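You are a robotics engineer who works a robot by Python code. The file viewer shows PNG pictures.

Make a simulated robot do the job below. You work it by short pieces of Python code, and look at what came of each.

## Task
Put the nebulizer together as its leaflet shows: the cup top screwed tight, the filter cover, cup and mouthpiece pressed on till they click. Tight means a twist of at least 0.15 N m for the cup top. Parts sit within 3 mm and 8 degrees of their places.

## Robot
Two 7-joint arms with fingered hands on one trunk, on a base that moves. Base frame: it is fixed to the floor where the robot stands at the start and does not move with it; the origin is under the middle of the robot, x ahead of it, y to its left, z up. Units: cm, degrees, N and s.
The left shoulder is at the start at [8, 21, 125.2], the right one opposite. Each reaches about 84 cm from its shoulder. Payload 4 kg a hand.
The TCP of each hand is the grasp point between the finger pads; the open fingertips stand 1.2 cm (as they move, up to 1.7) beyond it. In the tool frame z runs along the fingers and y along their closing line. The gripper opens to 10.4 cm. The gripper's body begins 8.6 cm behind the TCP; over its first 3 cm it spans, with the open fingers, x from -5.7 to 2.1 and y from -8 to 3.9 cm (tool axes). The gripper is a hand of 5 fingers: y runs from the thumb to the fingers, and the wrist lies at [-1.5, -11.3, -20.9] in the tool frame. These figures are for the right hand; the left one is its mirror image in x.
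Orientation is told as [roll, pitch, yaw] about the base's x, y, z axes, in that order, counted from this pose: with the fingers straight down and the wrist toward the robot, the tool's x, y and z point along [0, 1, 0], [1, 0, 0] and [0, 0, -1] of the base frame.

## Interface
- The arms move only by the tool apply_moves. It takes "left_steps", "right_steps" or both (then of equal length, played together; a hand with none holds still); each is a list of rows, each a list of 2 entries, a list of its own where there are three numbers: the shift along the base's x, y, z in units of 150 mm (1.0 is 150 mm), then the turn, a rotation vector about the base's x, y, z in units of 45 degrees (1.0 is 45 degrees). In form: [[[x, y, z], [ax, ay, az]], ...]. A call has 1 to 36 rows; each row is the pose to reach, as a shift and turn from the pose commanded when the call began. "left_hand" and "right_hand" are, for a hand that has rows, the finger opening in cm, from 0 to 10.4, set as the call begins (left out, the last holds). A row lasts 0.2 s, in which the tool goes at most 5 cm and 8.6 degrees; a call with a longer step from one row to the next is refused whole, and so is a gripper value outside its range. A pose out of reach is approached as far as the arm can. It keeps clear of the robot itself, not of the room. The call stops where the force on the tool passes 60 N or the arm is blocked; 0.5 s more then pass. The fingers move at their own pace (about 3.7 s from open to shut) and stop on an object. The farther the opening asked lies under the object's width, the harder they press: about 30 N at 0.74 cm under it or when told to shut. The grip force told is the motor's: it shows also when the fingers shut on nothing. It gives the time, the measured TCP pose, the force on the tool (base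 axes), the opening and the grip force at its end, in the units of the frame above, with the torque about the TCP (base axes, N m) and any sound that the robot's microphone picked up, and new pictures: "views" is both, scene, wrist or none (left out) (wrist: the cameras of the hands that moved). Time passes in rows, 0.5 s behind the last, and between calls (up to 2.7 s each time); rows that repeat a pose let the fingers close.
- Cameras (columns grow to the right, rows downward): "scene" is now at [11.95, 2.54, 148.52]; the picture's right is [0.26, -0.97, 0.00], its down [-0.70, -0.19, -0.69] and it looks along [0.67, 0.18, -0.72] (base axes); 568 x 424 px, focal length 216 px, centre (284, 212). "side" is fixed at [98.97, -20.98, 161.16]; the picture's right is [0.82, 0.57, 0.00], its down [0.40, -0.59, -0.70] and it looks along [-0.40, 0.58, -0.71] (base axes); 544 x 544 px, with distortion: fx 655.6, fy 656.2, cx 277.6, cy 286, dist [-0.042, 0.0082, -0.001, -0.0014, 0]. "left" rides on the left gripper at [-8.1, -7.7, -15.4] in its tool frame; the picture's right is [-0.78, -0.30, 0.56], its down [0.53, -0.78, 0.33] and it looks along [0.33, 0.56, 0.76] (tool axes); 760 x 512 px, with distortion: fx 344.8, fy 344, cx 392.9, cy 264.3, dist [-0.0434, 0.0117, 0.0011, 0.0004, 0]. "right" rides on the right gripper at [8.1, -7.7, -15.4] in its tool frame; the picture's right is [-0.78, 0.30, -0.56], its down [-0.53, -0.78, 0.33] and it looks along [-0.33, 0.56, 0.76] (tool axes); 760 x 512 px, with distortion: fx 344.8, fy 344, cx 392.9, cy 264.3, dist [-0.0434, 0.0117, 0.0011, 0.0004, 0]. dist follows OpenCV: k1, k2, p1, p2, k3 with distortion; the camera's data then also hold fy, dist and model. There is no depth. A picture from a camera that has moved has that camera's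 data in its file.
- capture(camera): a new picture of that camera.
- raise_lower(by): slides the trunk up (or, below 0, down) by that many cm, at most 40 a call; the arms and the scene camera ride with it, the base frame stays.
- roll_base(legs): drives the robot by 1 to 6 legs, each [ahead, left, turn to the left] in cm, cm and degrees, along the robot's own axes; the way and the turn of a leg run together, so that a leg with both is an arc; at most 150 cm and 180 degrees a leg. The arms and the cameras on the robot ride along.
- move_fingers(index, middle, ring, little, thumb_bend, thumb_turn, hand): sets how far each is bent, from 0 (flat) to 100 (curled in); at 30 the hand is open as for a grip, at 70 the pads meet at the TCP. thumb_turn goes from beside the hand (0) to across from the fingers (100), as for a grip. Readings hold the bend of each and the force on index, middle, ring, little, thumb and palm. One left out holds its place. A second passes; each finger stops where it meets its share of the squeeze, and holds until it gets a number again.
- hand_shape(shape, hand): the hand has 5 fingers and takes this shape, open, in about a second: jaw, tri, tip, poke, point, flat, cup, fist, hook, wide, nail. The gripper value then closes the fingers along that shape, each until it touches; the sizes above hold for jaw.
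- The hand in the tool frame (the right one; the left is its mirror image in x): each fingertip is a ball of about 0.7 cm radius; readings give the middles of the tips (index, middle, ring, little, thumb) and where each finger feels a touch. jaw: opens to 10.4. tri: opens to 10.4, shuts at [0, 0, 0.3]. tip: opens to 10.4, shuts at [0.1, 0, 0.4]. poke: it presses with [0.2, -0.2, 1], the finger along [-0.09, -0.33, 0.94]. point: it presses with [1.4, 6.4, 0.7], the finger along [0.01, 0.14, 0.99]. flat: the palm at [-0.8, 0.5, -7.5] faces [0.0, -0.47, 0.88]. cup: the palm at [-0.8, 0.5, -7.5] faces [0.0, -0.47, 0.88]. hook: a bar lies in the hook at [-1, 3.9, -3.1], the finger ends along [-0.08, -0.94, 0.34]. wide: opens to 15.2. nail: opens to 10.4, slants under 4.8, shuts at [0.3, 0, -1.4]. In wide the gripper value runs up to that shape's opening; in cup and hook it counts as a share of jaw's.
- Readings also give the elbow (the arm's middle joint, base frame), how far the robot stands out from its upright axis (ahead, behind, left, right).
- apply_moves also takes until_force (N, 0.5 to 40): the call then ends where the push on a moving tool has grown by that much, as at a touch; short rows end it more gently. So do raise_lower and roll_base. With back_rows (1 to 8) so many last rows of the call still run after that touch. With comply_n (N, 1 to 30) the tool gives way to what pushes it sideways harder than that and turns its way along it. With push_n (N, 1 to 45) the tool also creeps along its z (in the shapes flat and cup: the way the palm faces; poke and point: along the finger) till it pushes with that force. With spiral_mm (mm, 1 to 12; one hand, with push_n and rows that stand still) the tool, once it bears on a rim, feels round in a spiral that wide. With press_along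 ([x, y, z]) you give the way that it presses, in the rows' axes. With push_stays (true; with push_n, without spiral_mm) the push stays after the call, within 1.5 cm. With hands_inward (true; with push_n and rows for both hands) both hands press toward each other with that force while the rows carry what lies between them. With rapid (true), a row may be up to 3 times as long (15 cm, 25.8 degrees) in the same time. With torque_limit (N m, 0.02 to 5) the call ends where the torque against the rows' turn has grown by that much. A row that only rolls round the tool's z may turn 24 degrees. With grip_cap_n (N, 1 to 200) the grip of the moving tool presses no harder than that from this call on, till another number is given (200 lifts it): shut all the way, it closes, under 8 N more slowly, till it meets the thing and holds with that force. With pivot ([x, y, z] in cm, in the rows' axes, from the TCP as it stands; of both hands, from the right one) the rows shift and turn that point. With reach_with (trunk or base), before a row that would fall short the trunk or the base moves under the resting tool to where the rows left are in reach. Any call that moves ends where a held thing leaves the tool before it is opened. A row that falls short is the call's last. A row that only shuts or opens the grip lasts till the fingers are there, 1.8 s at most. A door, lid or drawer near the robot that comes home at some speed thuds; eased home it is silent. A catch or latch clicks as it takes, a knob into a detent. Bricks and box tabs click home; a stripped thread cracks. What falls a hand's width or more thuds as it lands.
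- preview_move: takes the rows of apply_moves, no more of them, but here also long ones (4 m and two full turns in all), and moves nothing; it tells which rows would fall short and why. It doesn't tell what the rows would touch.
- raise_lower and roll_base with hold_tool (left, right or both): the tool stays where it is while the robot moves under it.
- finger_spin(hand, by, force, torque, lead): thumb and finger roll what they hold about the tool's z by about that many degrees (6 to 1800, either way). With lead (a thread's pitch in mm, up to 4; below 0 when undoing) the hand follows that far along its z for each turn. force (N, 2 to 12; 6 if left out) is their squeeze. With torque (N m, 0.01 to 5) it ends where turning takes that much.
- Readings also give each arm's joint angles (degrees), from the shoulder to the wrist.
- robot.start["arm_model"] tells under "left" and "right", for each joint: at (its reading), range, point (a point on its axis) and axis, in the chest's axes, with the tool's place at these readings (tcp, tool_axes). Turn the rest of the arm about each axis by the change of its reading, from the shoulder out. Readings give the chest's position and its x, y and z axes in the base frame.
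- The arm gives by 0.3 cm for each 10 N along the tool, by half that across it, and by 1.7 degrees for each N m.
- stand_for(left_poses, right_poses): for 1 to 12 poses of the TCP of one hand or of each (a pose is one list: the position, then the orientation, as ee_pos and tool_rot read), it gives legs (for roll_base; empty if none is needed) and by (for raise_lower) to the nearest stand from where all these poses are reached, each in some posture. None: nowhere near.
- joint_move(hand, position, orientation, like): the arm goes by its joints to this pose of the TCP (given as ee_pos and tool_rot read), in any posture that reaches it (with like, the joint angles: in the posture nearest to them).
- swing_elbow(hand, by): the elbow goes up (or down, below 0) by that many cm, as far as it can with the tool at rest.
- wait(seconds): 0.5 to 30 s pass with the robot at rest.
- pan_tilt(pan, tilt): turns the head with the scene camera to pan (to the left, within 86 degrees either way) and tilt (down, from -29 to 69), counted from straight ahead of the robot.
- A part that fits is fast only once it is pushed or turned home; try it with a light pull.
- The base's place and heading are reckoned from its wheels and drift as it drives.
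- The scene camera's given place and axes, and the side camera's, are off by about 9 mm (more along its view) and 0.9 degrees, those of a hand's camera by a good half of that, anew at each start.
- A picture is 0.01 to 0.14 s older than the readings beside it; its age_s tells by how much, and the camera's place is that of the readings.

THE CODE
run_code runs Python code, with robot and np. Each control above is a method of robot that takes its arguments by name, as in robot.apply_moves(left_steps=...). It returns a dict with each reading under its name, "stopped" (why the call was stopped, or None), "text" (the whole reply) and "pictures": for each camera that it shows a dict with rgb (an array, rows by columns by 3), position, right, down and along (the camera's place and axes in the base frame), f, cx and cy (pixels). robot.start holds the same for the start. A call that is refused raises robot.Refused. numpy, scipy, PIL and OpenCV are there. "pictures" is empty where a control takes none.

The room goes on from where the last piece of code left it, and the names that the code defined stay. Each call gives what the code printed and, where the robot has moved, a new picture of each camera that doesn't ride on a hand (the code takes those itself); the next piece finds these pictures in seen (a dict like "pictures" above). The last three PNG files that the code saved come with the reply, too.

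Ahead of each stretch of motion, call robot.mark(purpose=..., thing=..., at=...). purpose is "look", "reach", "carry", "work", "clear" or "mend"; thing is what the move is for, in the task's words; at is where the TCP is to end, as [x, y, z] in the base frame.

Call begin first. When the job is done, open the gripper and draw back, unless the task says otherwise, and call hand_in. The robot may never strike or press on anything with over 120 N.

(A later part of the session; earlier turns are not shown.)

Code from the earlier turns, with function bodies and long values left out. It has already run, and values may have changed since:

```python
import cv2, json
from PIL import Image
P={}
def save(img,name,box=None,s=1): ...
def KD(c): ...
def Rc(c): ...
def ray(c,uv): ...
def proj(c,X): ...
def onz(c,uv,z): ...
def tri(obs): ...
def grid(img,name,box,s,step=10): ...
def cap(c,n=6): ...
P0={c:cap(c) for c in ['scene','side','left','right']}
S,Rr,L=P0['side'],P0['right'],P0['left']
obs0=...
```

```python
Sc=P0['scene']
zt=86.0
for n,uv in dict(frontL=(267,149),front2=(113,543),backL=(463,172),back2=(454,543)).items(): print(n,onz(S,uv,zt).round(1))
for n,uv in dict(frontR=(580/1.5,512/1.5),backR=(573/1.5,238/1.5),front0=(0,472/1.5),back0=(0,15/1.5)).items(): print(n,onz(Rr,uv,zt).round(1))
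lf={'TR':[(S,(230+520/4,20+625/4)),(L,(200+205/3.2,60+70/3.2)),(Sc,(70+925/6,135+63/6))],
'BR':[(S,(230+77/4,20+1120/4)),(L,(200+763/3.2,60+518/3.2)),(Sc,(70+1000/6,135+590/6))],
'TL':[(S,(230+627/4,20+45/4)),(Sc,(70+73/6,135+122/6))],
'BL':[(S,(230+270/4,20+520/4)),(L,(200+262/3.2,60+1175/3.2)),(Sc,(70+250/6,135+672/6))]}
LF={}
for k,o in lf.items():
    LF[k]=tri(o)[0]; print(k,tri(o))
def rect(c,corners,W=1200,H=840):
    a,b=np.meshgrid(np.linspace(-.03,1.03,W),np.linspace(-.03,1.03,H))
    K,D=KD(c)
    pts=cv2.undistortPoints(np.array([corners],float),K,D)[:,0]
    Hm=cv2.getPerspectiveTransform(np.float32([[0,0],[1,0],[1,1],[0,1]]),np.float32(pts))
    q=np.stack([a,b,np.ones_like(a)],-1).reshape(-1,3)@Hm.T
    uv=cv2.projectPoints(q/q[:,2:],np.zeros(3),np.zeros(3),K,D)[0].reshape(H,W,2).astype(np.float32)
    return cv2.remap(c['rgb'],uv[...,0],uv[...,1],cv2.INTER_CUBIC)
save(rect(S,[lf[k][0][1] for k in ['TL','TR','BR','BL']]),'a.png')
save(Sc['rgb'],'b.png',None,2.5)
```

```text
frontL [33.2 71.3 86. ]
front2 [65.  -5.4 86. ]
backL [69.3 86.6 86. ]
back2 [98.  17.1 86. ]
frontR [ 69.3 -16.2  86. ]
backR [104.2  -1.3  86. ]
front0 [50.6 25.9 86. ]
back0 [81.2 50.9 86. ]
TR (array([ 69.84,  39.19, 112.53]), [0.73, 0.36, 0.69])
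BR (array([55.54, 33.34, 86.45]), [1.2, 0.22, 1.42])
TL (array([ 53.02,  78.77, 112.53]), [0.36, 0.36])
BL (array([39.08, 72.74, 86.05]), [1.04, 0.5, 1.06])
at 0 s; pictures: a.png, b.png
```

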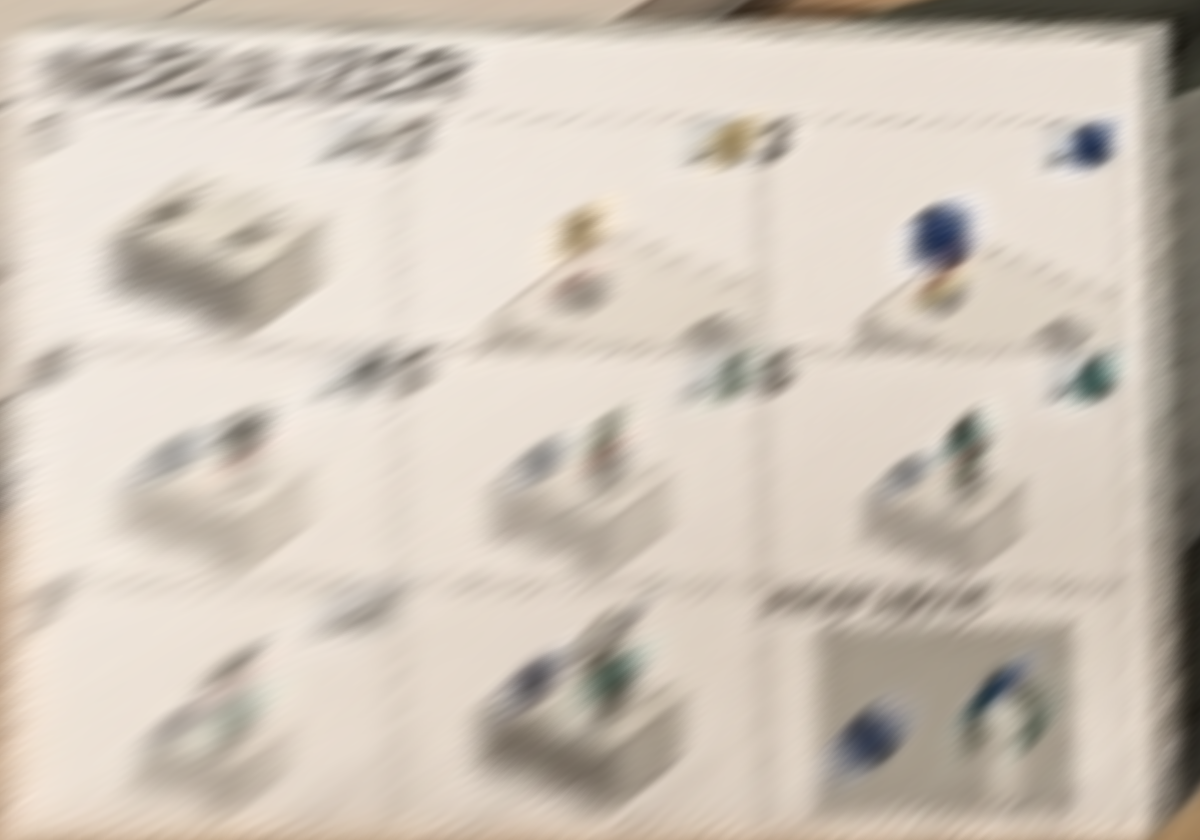

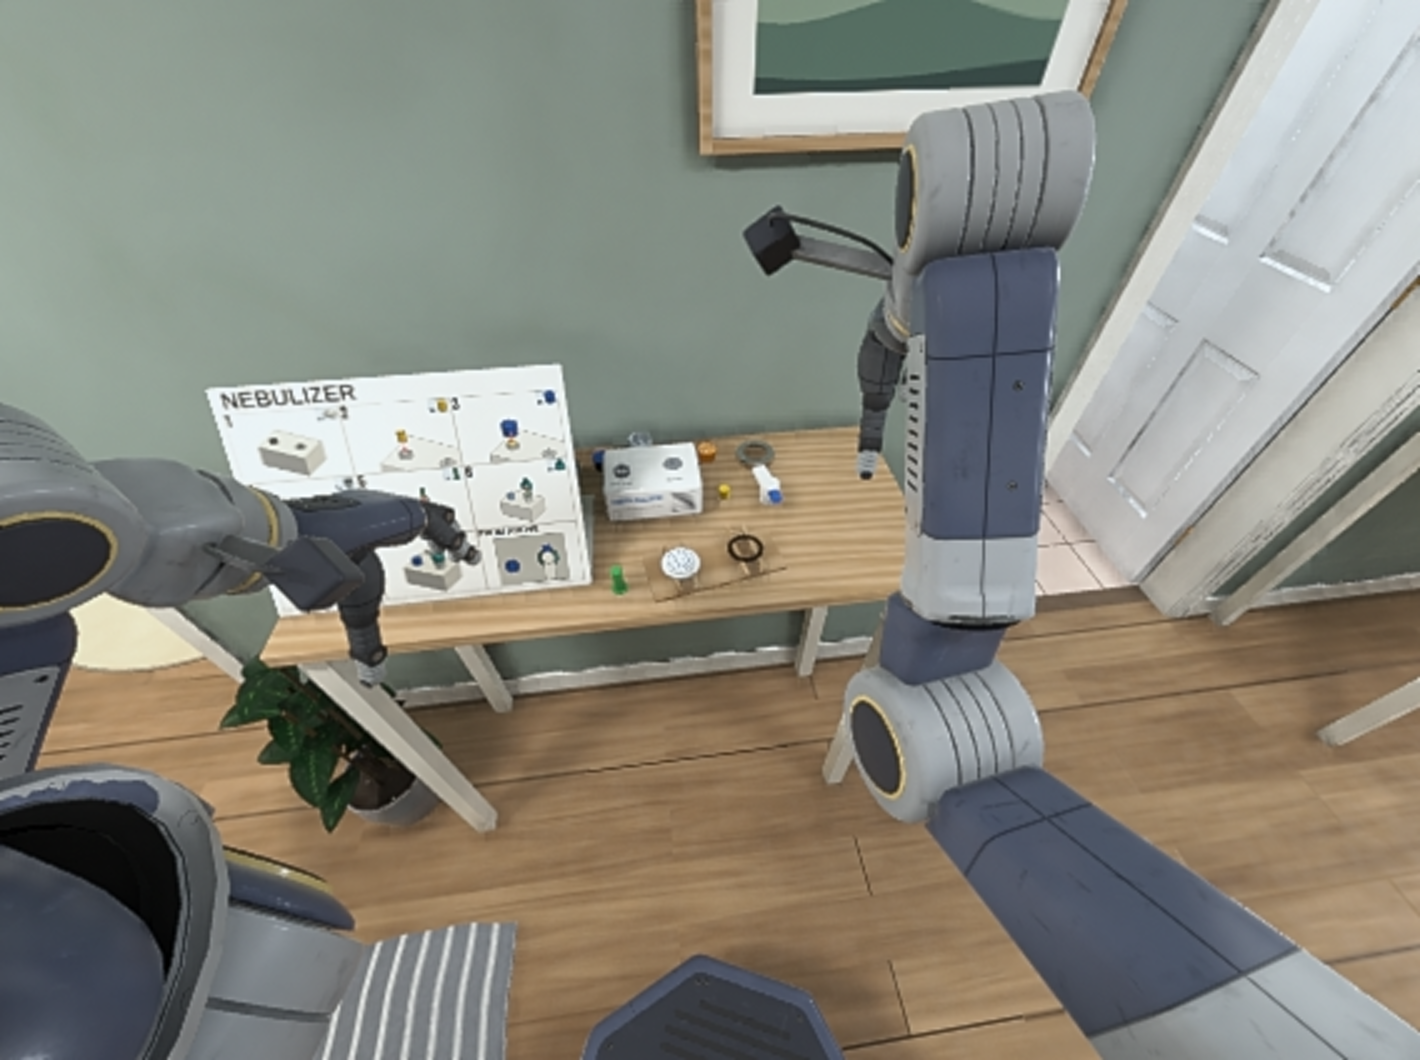

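```python
from scipy.spatial.transform import Rotation as Rot
from scipy.optimize import least_squares
R0=np.array([[0,1,0],[1,0,0],[0,0,-1.]]).T
def Rtool(rpy): return Rot.from_euler('xyz',rpy,degrees=True).as_matrix()@R0
def Rz(a): return Rot.from_euler('z',a,degrees=True).as_matrix()
TH=22.5
def T2B(p): return Rz(TH)@np.array(p,float)
def B2T(p): return Rz(-TH)@np.array(p,float)
AM=robot.start['arm_model']
def rodr(a,t):
    K=np.array([[0,-a[2],a[1]],[a[2],0,-a[0]],[-a[1],a[0],0]]); return np.eye(3)+np.sin(t)*K+(1-np.cos(t))*K@K
def fk(h,q):
    m=AM[h];R=np.eye(3);t=np.zeros(3);pts=[]
    for i in range(7):
        a=np.array(m['axis'][i]);a=a/np.linalg.norm(a);p=np.array(m['point'][i])
        pts.append(R@p+t)
        Ri=rodr(a,np.radians(q[i]-m['at'][i]))
        t=R@(p-Ri@p)+t;R=R@Ri
    return R@np.array(m['tcp'])+t,R@np.array(m['tool_axes']).T,np.array(pts)
def ik(h,p,R,q0,w=0.01,qn=None):
    rg=np.array(AM[h]['range']);mid=rg.mean(1);half=(rg[:,1]-rg[:,0])/2
    def f(q):
        a,b,_=fk(h,q)
        return np.r_[a-p,30*Rot.from_matrix(b@R.T).as_rotvec(),0.3*((q-mid)/half)**5,w*0.1*(q-q0)]
    s=least_squares(f,np.clip(q0,rg[:,0]+1,rg[:,1]-1),bounds=(rg[:,0],rg[:,1]),max_nfev=60)
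    return s.x,np.linalg.norm(s.fun[:6])
print('cuptop',B2T(onz(S,(419.5,286),90.3)))
poses={'filter':([79.9,-11.6,87.5],20),'holder':([79.9,4.4,95],45),'cover':([90.6,8.7,88],60),'cup':([91.7,1.6,89.5],70),'nozzle':([81.1,-3.5,97],60),'baffle':([62.9,5.5,89],60),'top':([89.3,14.4,88],85),'s1':([81.1,-3.5,99],115),'s2':([81.1,-3.5,99],-10),'mA':([78.2,-18.7,89],-78),'mA2':([81.1,-3.5,106],94),'mB':([78.2,-18.7,89],102),'mB2':([81.1,-3.5,106],-86)}
for (u0,v0,al,zc) in [(32,0,20,135),(32,0,20,143),(33,8,15,143),(33,-6,20,138)]:
    print('stand',u0,v0,al,zc)
    for k,(p,ph) in poses.items():
        pc=Rz(-al)@(np.array(p)-[u0,v0,zc]);R=Rtool([0,0,ph-al])
        q,e=ik('right',pc,R,np.array([10,50,-30,70,0,-70,0.]))
        el=Rz(al)@fk('right',q)[2][3]+[u0,v0,zc]
        print('  ',k,q.round(),round(e,2),el.round())
print('base tip',[onz(Sc,(280,382),z).round() for z in (20,30,40)])
```

```text
cuptop [90.11253759 15.65347613 90.3       ]
stand 32 0 20 135
   filter [ 26.  -9.  -6. 100.  13. -57. -24.] 0.0 [ 40. -17. 106.]
   holder [ 19.   7. -27. 101.  14. -72. -17.] 0.0 [ 48. -18. 105.]
   cover [ 15.  30. -28.  60.  35. -57. -38.] 0.0 [ 60. -17. 108.]
   cup [ 25.  32. -26.  60.  44. -68. -58.] 0.0 [ 61. -19. 109.]
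   nozzle [ 46.  12. -37. 102.  34. -85. -44.] 0.0 [ 50. -20. 105.]
   baffle [ -3. -23. -15. 112.  11. -56. -28.] 0.0 [ 34. -23. 108.]
   top [  3.  41. -21.  43.  47. -63. -65.] 0.0 [ 64. -13. 111.]
   s1 [ 56.  55. -80.  79.  90. -83. -77.] 0.0 [ 65. -33. 118.]
   s2 [  6.   6. -19. 110. -22. -88.  38.] 0.0 [ 48. -18. 105.]
   mA [  4.   3.  -2.  92. -37. -99.  92.] 0.0 [ 46. -17. 105.]
   mA2 [ 63.  57. -75.  94.  85. -81. -50.] 0.0 [ 64. -36. 118.]
   mB [ 85.  39. -81.  75.  76. -87. -97.] 0.0 [ 53. -35. 112.]
   mB2 [ -61.   70.   85.   85. -106.  -89.   83.] 0.0 [ 49.  11. 124.]
stand 32 0 20 143
   filter [ 25.  -9.  -5.  85.  17. -42. -30.] 0.0 [ 40. -17. 114.]
   holder [ 18.   3. -24.  89.  14. -57. -22.] 0.0 [ 46. -18. 113.]
   cover [  9.  31. -23.  42.  41. -43. -49.] 0.0 [ 60. -15. 116.]
   cup [ 18.  32. -18.  43.  46. -57. -71.] 0.0 [ 61. -17. 117.]
   nozzle [ 31.   5. -18.  91.  31. -73. -55.] 0.0 [ 47. -18. 113.]
   baffle [ -4. -22. -13.  96.  15. -42. -34.] 0.0 [ 35. -23. 116.]
   top [ -4.  46.  -5.  18.  46. -51. -83.] 0.01 [ 65.  -9. 121.]
   s1 [ 54.  44. -75.  70.  79. -82. -88.] 0.0 [ 62. -30. 121.]
   s2 [ 14.  -0. -26. 100. -25. -72.  43.] 0.0 [ 45. -18. 113.]
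   mA [ 15.   3. -14.  78. -36. -87. 101.] 0.0 [ 46. -18. 113.]
   mA2 [ 63.  43. -75.  88.  74. -80. -60.] 0.0 [ 60. -32. 121.]
   mB [  73.   26.  -57.   60.   58.  -88. -112.] 0.0 [ 53. -28. 116.]
   mB2 [-61.  58.  86.  79. -95. -87.  90.] 0.0 [ 49.   8. 127.]
stand 33 8 15 143
   filter [ 31.  -6.  -1.  83.  27. -49. -49.] 0.0 [ 41.  -9. 113.]
   holder [ 21.  -1. -18.  92.  22. -61. -39.] 0.0 [ 44. -11. 113.]
   cover [ 15.  28. -23.  47.  43. -49. -59.] 0.0 [ 58. -11. 116.]
   cup [ 22.  32. -18.  44.  47. -62. -79.] 0.0 [ 60. -13. 116.]
   nozzle [ 38.   7. -18.  89.  36. -80. -66.] 0.0 [ 47. -12. 113.]
   baffle [ 10. -28.  -9.  99.  30. -50. -63.] 0.0 [ 30. -12. 117.]
   top [  2.  39. -14.  29.  50. -57. -84.] 0.0 [ 63.  -7. 119.]
   s1 [ 58.  48. -81.  68.  85. -84. -95.] 0.0 [ 61. -27. 123.]
   s2 [ 20.  -5. -20. 104. -18. -66.  28.] 0.0 [ 41. -11. 113.]
   mA [ 24.   1. -14.  79. -37. -78.  90.] 0.0 [ 45. -11. 113.]
   mA2 [ 69.  48. -79.  87.  81. -82. -68.] 0.0 [ 57. -29. 123.]
   mB [  74.   36.  -67.   51.   69.  -87. -118.] 0.0 [ 53. -26. 118.]
   mB2 [-62.  52.  85.  87. -89. -85.  80.] 0.0 [ 49.  13. 125.]
stand 33 -6 20 138
   filter [ 20. -10. -13.  95.   3. -49.  -9.] 0.0 [ 40. -24. 109.]
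   holder [ 12.  10. -32.  93.   8. -64.  -5.] 0.0 [ 51. -24. 108.]
   cover [  4.  34. -28.  49.  34. -47. -33.] 0.0 [ 62. -20. 112.]
   cup [ 14.  33. -24.  53.  42. -59. -55.] 0.0 [ 62. -23. 112.]
   nozzle [ 27.   9. -27.  97.  27. -76. -39.] 0.0 [ 50. -24. 108.]
   baffle [ -3. -16. -27. 101.   1. -51. -13.] 0.0 [ 39. -28. 110.]
   top [ -9.  47. -12.  26.  45. -53. -68.] 0.0 [ 66. -14. 116.]
   s1 [ 46.  47. -74.  76.  80. -81. -74.] 0.0 [ 66. -34. 117.]
   s2 [ -4.   9. -20. 101. -27. -87.  51.] 0.0 [ 50. -23. 108.]
   mA [ -19.    6.   10.   84.  -37. -100.  104.] 0.0 [ 48. -22. 108.]
   mA2 [ 53.  49. -73.  93.  75. -79. -45.] 0.0 [ 65. -37. 118.]
   mB [ 78.  25. -70.  76.  61. -88. -96.] 0.0 [ 52. -35. 111.]
   mB2 [ -63.   70.   87.   74. -107.  -91.   96.] 0.0 [ 49.   5. 128.]
base tip [array([24.,  8., 20.]), array([23.,  7., 30.]), array([22.,  7., 40.])]
at 0 s; pictures: none, as the robot has not moved
```

```python
from scipy.interpolate import PchipInterpolator
last=robot.start
def show(r,h='right'):
    global last; last=r
    print('t',r['time'],'stop:',r['stopped'])
    for k in ['ee_pos','tool_rot','contact_force','ft_torque','finger_gap','finger_force','finger forces','fingertips','joint angles']:
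        if h+'_'+k in r: print(' ',k,r[h+'_'+k])
    for l in r['text'].split('\n'):
        if not l.startswith(('left_','right_','time','chest axes','head pan','stands out','trunk travel')) or ('touch' in l): print('  |',l)
def path(way,h='right',vp=3.6,vr=7.5,start=None,hold=0):
    # way: list of (pos, [roll,pitch,yaw]); smooth rows from the present pose
    p0,r0=start if start else (last[h+'_ee_pos'],last[h+'_tool_rot'])
    W=np.array([list(p0)+list(r0)]+[list(p)+list(r) for p,r in way],float)
    d=np.maximum(np.linalg.norm(np.diff(W[:,:3],axis=0),axis=1)/vp,np.linalg.norm(np.diff(W[:,3:],axis=0),axis=1)/vr)+1e-3
    s=np.r_[0,np.cumsum(d)];f=PchipInterpolator(s,W)
    ss=np.linspace(0,s[-1],400);X=f(ss)
    c=np.r_[0,np.cumsum(np.maximum(np.linalg.norm(np.diff(X[:,:3],axis=0),axis=1)/vp,np.linalg.norm(np.diff(X[:,3:],axis=0),axis=1)/vr)+1e-9)]
    n=max(2,int(np.ceil(c[-1]+1.5)))
    w=np.minimum(1,np.minimum(np.arange(n)+1,n-np.arange(n))/2.4);cs=np.cumsum(w)/w.sum()*c[-1]
    X=f(np.interp(cs,c,ss));Rs=Rtool(r0)
    rows=[[((x[:3]-W[0,:3])/15).tolist(),(np.degrees(Rot.from_matrix(Rtool(x[3:])@Rs.T).as_rotvec())/45).tolist()] for x in X]
    return rows+[rows[-1]]*hold
def go(way,h='right',vp=3.6,vr=7.5,hold=0,grip=None,**kw):
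    rows=path(way,h,vp,vr,hold=hold)
    kw[h+'_steps']=rows
    if grip is not None: kw[h+'_hand']=grip
    r=robot.apply_moves(**kw);show(r,h);return r
def prev(way,h='right',**kw):
    rows=path(way,h,**kw);print(len(rows),robot.preview_move(**{h+'_steps':rows})['text'])
prev([([38,-27,98],[0,0,-15])])
print(robot.stand_for(right_poses=[list(T2B([90,15.6,88]))+[0,0,107],list(T2B([62.9,5.5,89]))+[0,0,80],list(T2B([78.2,-18.7,89]))+[0,0,-55]]))
```

```text
13 every row is in reach
right fingertips at the last pose, as now bent (base frame): [[43.5, -28.0, 97.6], [43.2, -29.7, 97.5], [42.8, -31.4, 97.9], [42.2, -32.8, 99.8], [32.1, -25.6, 97.7]]
{'stopped': None, 'text': 'legs: [[37.5, 37.5, 0.0]]\nby: 0.0', 'legs': [[37.5, 37.5, 0.0]], 'by': 0.0, 'pictures': {}}
at 0 s; pictures: scene, side
```

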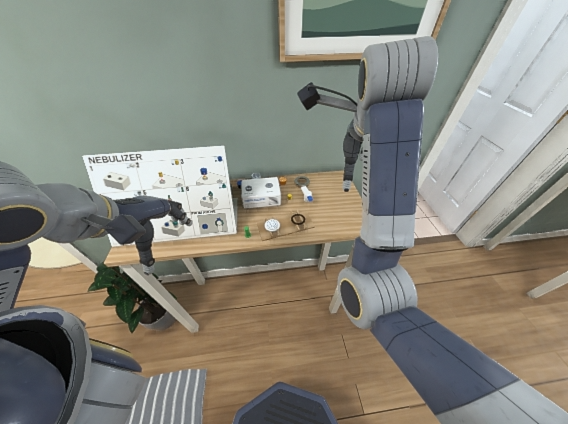

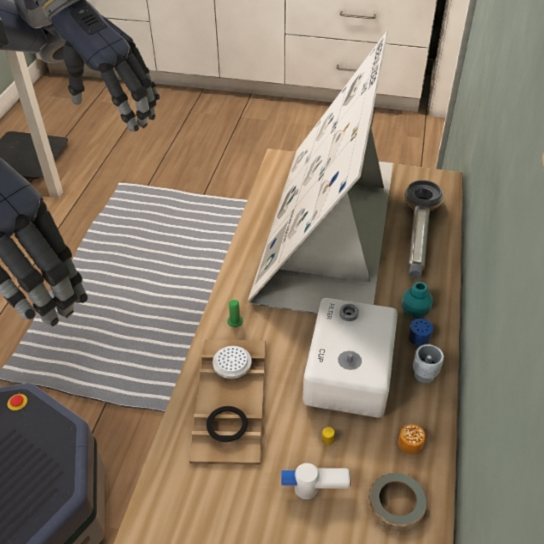

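```python
robot.mark(purpose='reach',thing='filter',at=[77,19.7,108])
go([([38,-27,98],[0,0,-15])])
show(robot.raise_lower(by=10))
show(robot.roll_base(legs=[[34.5,1.85,42.5]]))
P1={c:cap(c) for c in ['scene','side','left','right']};R1=last
save(P1['left']['rgb'],'a.png',None,1.6)
save(P1['right']['rgb'],'b.png',None,1.6)
```

```text
t 3.0 stop: None
  ee_pos [37.99, -27.01, 98.06]
  tool_rot [0.2, 0.0, -15.1]
  contact_force [0.7, 0.6, 0.1]
  ft_torque [0.0, 0.01, 0.0]
  finger_gap 10.37
  finger_force 0.0
  finger forces [0.0, 0.1, 0.0, 0.0, 0.0, 0.0]
  fingertips [[0.65, 5.77, 0.32], [-1.11, 5.9, 0.34], [-2.79, 5.94, 0.07], [-4.3, 5.7, -1.93], [0.02, -5.98, 0.29]]
  joint angles [-39.0, 8.2, 55.6, 133.6, -4.6, -101.0, -5.9]
  | right joints allow a turn about the tool's z of: [220.0, -40.0]
  | robot x, y, heading: [0.18, -0.03, -0.0]
  | chest position: [0.07, 0.06, 125.13]
t 4.8 stop: None
  ee_pos [37.94, -26.98, 107.84]
  tool_rot [0.1, 0.0, -15.1]
  contact_force [-0.7, -1.0, 0.3]
  ft_torque [-0.01, 0.02, -0.03]
  finger_gap 10.37
  finger_force 0.0
  finger forces [0.0, 0.0, 0.0, 0.0, 0.1, 0.0]
  fingertips [[0.65, 5.77, 0.32], [-1.11, 5.9, 0.34], [-2.79, 5.94, 0.07], [-4.3, 5.7, -1.93], [0.02, -5.98, 0.29]]
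  joint angles [-37.9, 7.9, 54.1, 133.5, -4.5, -100.9, -5.4]
  | robot x, y, heading: [0.18, -0.03, -0.0]
  | chest position: [0.08, 0.08, 135.17]
t 7.8 stop: None
  ee_pos [76.51, 18.17, 107.97]
  tool_rot [0.0, 0.0, 26.3]
  contact_force [-0.5, 0.9, 0.4]
  ft_torque [0.02, 0.01, 0.03]
  finger_gap 10.37
  finger_force 0.1
  finger forces [0.0, 0.0, 0.0, 0.1, 0.1, 0.1]
  fingertips [[0.65, 5.77, 0.32], [-1.11, 5.9, 0.34], [-2.79, 5.94, 0.07], [-4.3, 5.7, -1.93], [0.02, -5.98, 0.29]]
  joint angles [-37.8, 7.9, 54.1, 133.7, -4.6, -101.1, -5.5]
  | robot x, y, heading: [29.92, 13.58, 41.6]
  | chest position: [30.4, 13.37, 135.26]
at 8 s; pictures: scene, side, a.png, b.png
```

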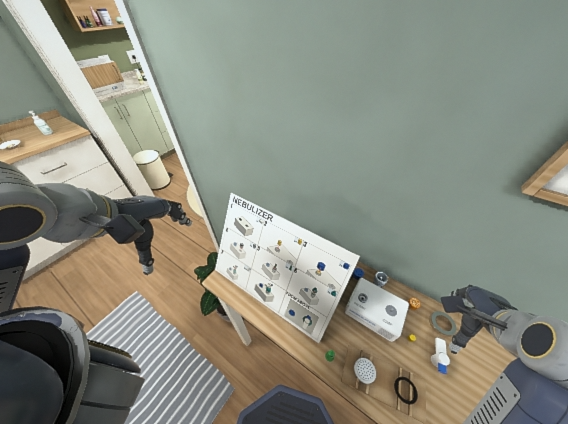

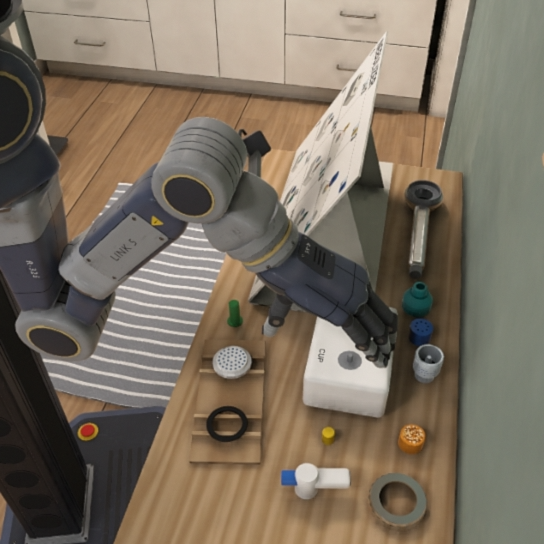

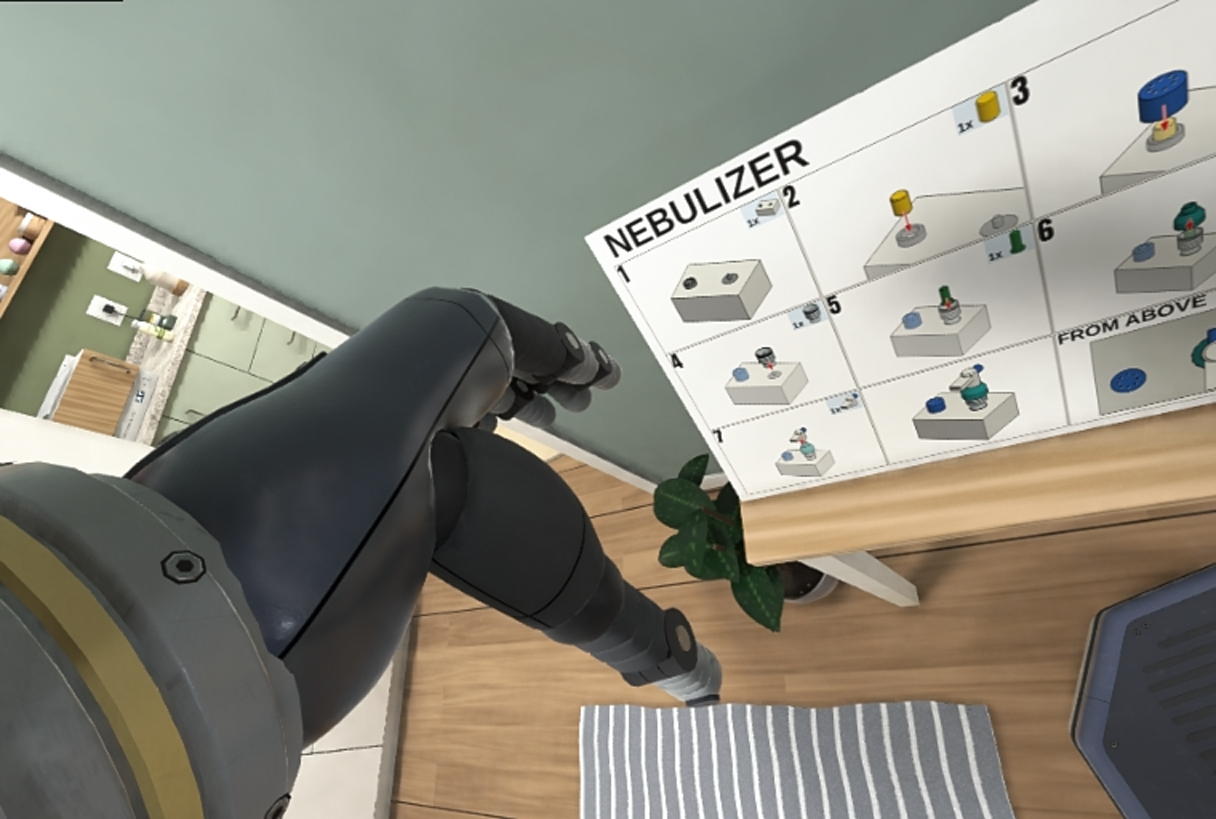

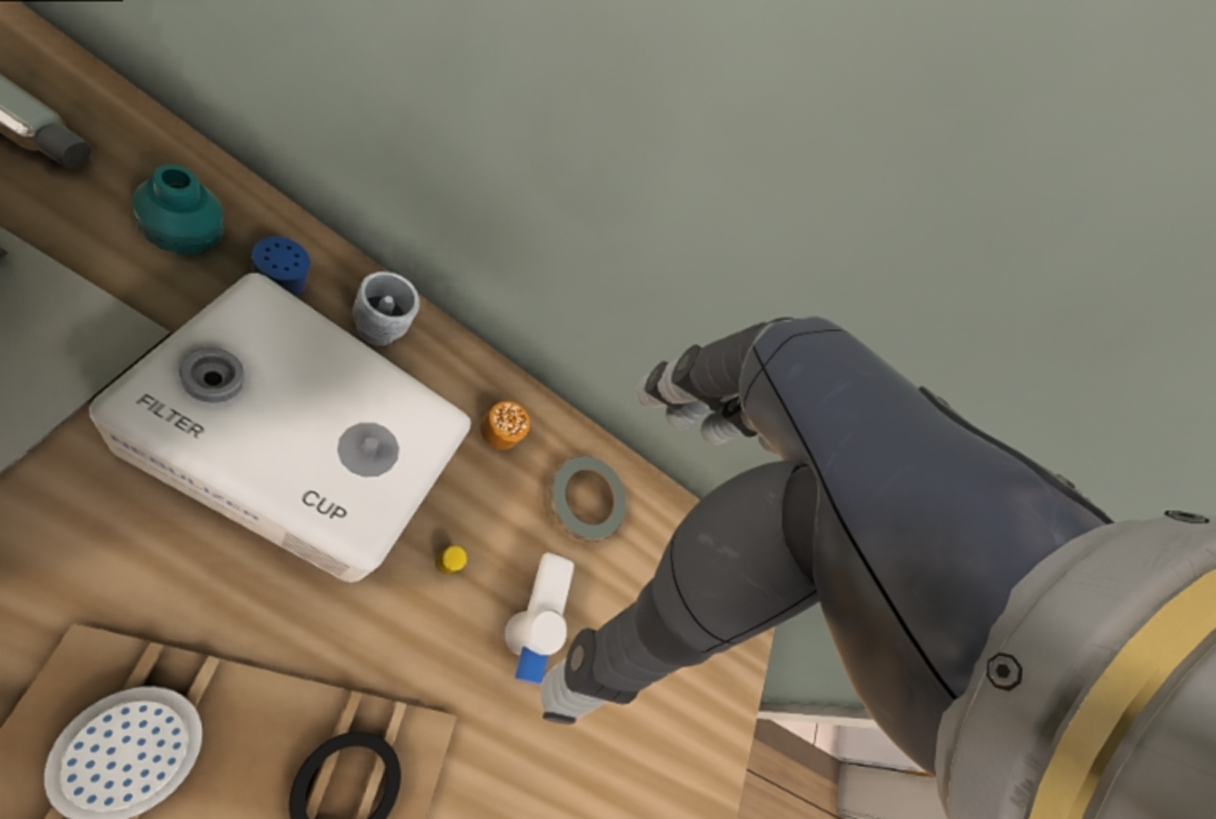

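```python
save(P1['left']['rgb'],'a.png',(410,30,760,310),4)
grid(P1['right']['rgb'],'b.png',(50,90,310,310),5)
grid(P1['right']['rgb'],'c.png',(170,230,410,450),5)
```

```text
at 8 s; pictures: a.png, b.png, c.png
```

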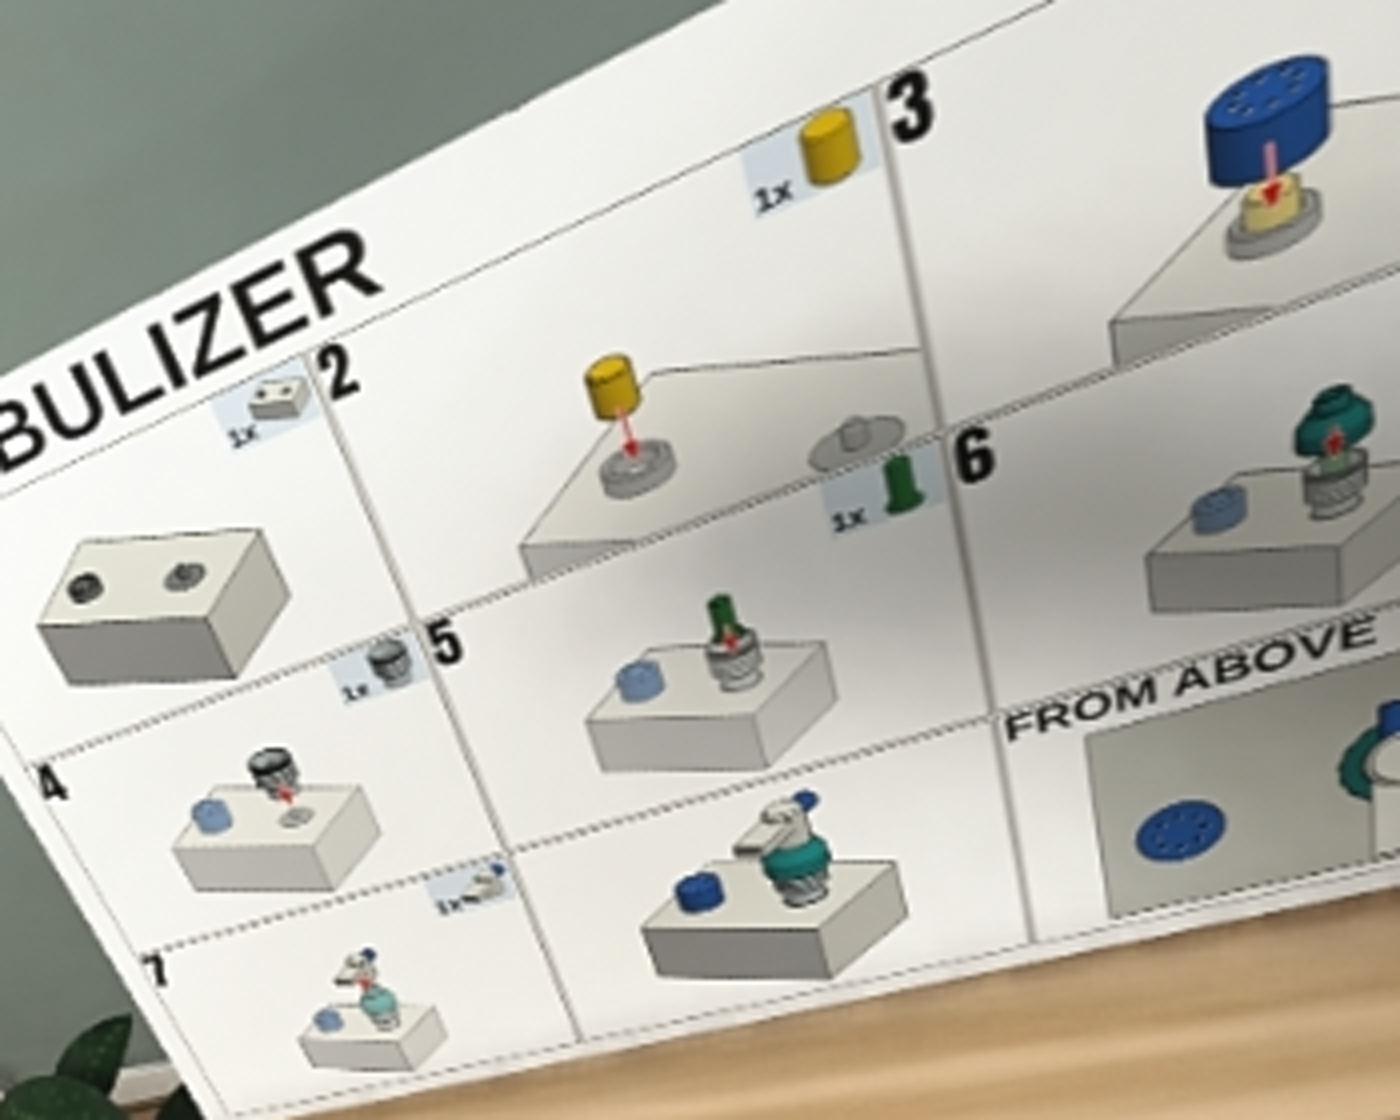

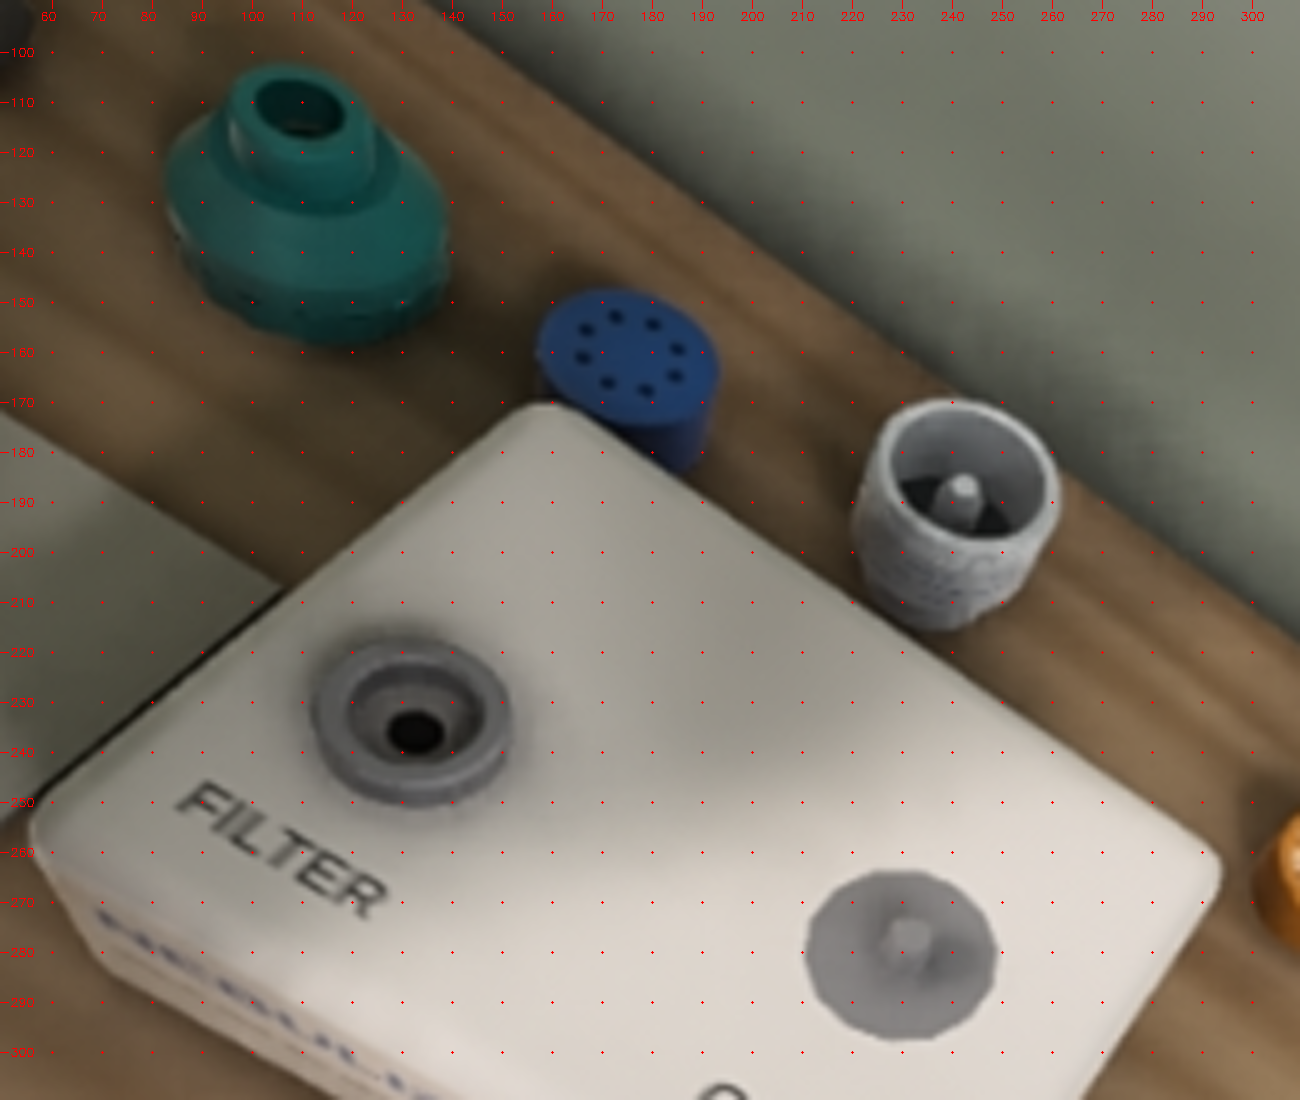

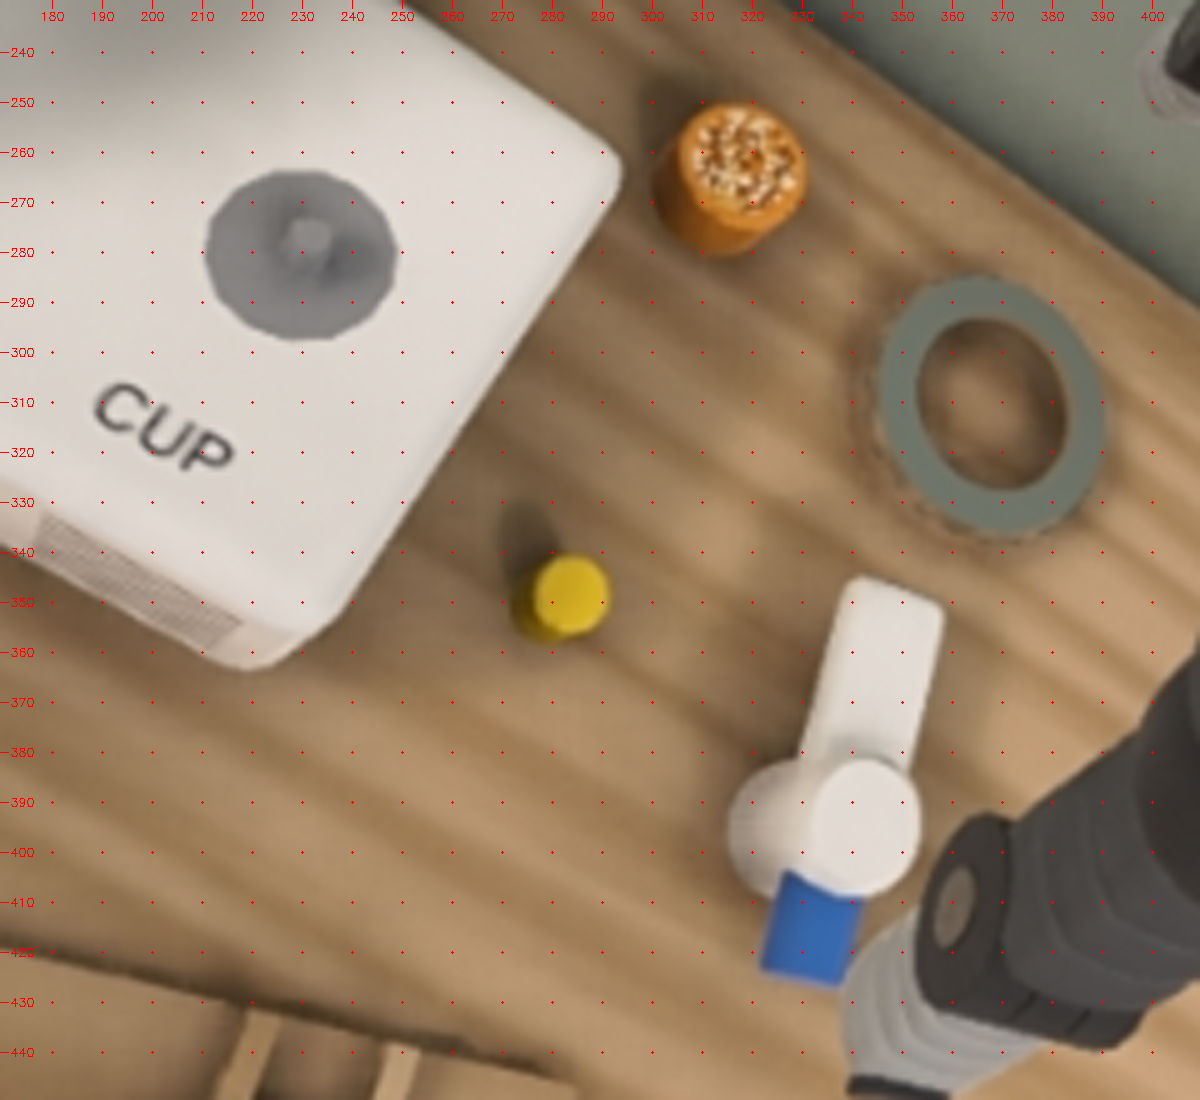

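```python
from scipy.ndimage import map_coordinates, gaussian_filter
# views: name -> (picture, kind, tool pos, tool rot, epoch)
V={}
def addview(n,p,kind,r=None,epoch=1):
    V[n]=dict(p=p,kind=kind,epoch=epoch,r=r)
addview('S',S,'side');addview('r0',Rr,'right',robot.start,0);addview('l0',L,'left',robot.start,0);addview('r1',P1['right'],'right',R1)
OBS={}
for k,o in obs0.items():
    OBS[k]={dict(side='S',right='r0',left='l0')[c]:uv for c,uv in o.items()}
for k,uv in dict(filter_top=(283.9,348.5),cupdisc=(229.8,280.6),holder_top=(132.7,232.7),cup_rim=(243,183.6),mouth_top=(342.7,395),steel=(368,310.4),orange=(318.2,262.3),cover_top=(175.6,160.3),board1=(77/1.6,623/1.6),board2=(456/1.6,716/1.6)).items(): OBS[k]['r1']=uv
OBS['neck_top']={'S':(419.9,286),'r1':(109.5,111.4)}
OBS['hole']={'r0':(73.8,103.2),'r1':(132.6,236.1)}
CAL={k:np.zeros(6) for k in ['side','right','left']};CAL['odo']=np.zeros(3)
def corr(p,kind,cal=None,epoch=1):
    cal=cal or CAL;e=cal[kind];c=dict(p);R=Rc(p)
    U,_,Vt=np.linalg.svd(R);R=U@Vt
    pos=np.array(p['position'])+R.T@e[:3];R=Rot.from_rotvec(np.radians(e[3:])).as_matrix()@R
    if epoch==0:
        o=cal['odo'];Q=Rz(o[2]);cen=np.array([30,14,0]);pos=Q@(pos-cen)+cen+[o[0],o[1],0];R=R@Q.T
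    c['position']=pos;c['right'],c['down'],c['along']=R;return c
def cv(n,cal=None): v=V[n];return corr(v['p'],v['kind'],cal,v['epoch'])
KNOWN=[] # (view, uv, xyz, sigma px)
ZK=[] # (point, z, sigma)
X={}
def ba(verbose=True):
    names=[k for k in OBS if len(OBS[k])>1]
    x0=np.r_[CAL['side'],CAL['right'],CAL['left'],CAL['odo'],np.concatenate([tri([(cv(n),uv) for n,uv in OBS[k].items()])[0] for k in names])]
    def un(x): return dict(side=x[:6],right=x[6:12],left=x[12:18],odo=x[18:21]),dict(zip(names,x[21:].reshape(-1,3)))
    sig=np.r_[[.6,.6,.9,.7,.7,.7],[.3,.3,.4,.3,.3,.3]*2,[.4,.4,.4]]
    def f(x,rep=False):
        cal,pts=un(x);res=[x[:21]/sig]
        for n in V:
            c=cv(n,cal);ks=[k for k in names if n in OBS[k]]
            if ks:
                e=np.atleast_2d(proj(c,[pts[k] for k in ks]))-np.array([OBS[k][n] for k in ks])
                res.append(e.ravel()/(0.7 if V[n]['epoch']==0 else 0.4))
                if rep: print(n,'rms',np.sqrt((e**2).mean()).round(2),{k:ee.round(1).tolist() for k,ee in zip(ks,e) if abs(ee).max()>.8})
            for (m,uv,xyz,s) in KNOWN:
                if m==n:
                    e=proj(c,xyz)-uv;res.append(e/s)
                    if rep: print('  known',n,e.round(1))
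        for k,z,s in ZK: res.append([(pts[k][2]-z)/s])
        return np.concatenate(res)
    s=least_squares(f,x0,loss='soft_l1',f_scale=2)
    cal,pts=un(s.x);CAL.update(cal);X.update(pts)
    sd=np.sqrt(np.diag(np.linalg.inv(s.jac.T@s.jac)))
    if verbose:
        f(s.x,True)
        for k in cal: print(k,cal[k].round(2))
        for i,k in enumerate(names): print(k,pts[k].round(2),sd[21+3*i:24+3*i].round(2))
ba()
def tipsW(r,h='right'): return np.array(r[h+'_ee_pos'])+np.array(r[h+'_fingertips'])@Rtool(r[h+'_tool_rot']).T
def over(c,name,box,s,balls=[],circs=[],pts=[],gamma=1):
    x0,y0,x1,y1=box
    img=(255*(c['rgb']/255.)**gamma).astype(np.uint8)
    im=cv2.resize(np.ascontiguousarray(img[y0:y1,x0:x1]),None,fx=s,fy=s,interpolation=cv2.INTER_CUBIC)
    t=np.linspace(0,2*np.pi,48,endpoint=False)
    def dr(Pw,col):
        for u in np.atleast_2d(proj(c,Pw)): cv2.circle(im,(int((u[0]-x0+.5)*s),int((u[1]-y0+.5)*s)),1,col,-1)
    for b in balls:
        d=b-c['position'];d/=np.linalg.norm(d);a=np.cross(d,[1,0,0]);a/=np.linalg.norm(a);e=np.cross(d,a)
        dr(b+0.7*(np.outer(np.cos(t),a)+np.outer(np.sin(t),e)),(0,255,0))
    for cen,r in circs: dr(np.array(cen)+r*np.c_[np.cos(t),np.sin(t),0*t],(255,0,255))
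    for p in pts: dr(p,(0,255,255))
    for x in range((x0//10+1)*10,x1,10):
        Xp=int((x-x0+.5)*s); cv2.line(im,(Xp,0),(Xp,8),(255,0,0),1); cv2.putText(im,str(x),(Xp-12,20),0,0.4,(255,0,0),1)
    for y in range((y0//10+1)*10,y1,10):
        Y=int((y-y0+.5)*s); cv2.line(im,(0,Y),(8,Y),(255,0,0),1); cv2.putText(im,str(y),(10,Y+4),0,0.4,(255,0,0),1)
    Image.fromarray(im).save(name)
over(corr(P1['side'],'side'),'a.png',(250,290,410,380),7,balls=tipsW(R1))
over(cv('r1'),'b.png',(310,190,500,470),4,balls=tipsW(R1))
```

```text
S rms 0.18 {}
r0 rms 0.45 {'steel': [0.3, 1.0], 'board2': [-0.7, 0.8]}
l0 rms 0.49 {'mouth_top': [-0.6, -1.4], 'board1': [-0.5, -0.9]}
r1 rms 0.23 {}
side [-0.71 -0.24  1.03  0.72  0.06  0.31]
right [ 0.17 -0.21 -0.01 -0.05  0.34 -0.5 ]
left [ 0.2  -0.04  0.09  0.18 -0.25  0.25]
odo [-0.27 -0.18  0.24]
filter_top [78.02 19.75 87.58] [0.35 0.26 0.45]
cupdisc [76.03 27.66 92.69] [0.34 0.26 0.41]
holder_top [71.89 34.47 93.35] [0.32 0.29 0.42]
cup_rim [83.77 36.48 90.08] [0.4  0.31 0.44]
baffle_top [55.84 29.05 89.68] [0.28 0.28 0.45]
baffle_bot [55.82 29.1  85.79] [0.28 0.28 0.49]
mouth_top [79.33 12.49 89.55] [0.36 0.26 0.44]
ring [66.53 13.48 87.4 ] [0.31 0.26 0.45]
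steel [89.5  17.12 86.87] [0.43 0.28 0.46]
shower [61.07 21.72 88.2 ] [0.29 0.26 0.45]
board1 [62.03 28.25 86.2 ] [0.29 0.27 0.47]
board2 [72.88 11.88 86.26] [0.33 0.26 0.47]
orange [87.07 25.43 87.79] [0.41 0.28 0.45]
cover_top [80.07 42.25 88.01] [0.39 0.35 0.47]
neck_top [76.86 47.69 89.88] [0.37 0.4  0.48]
hole [71.83 34.4  92.89] [0.32 0.31 0.49]
at 8 s; pictures: a.png, b.png
```

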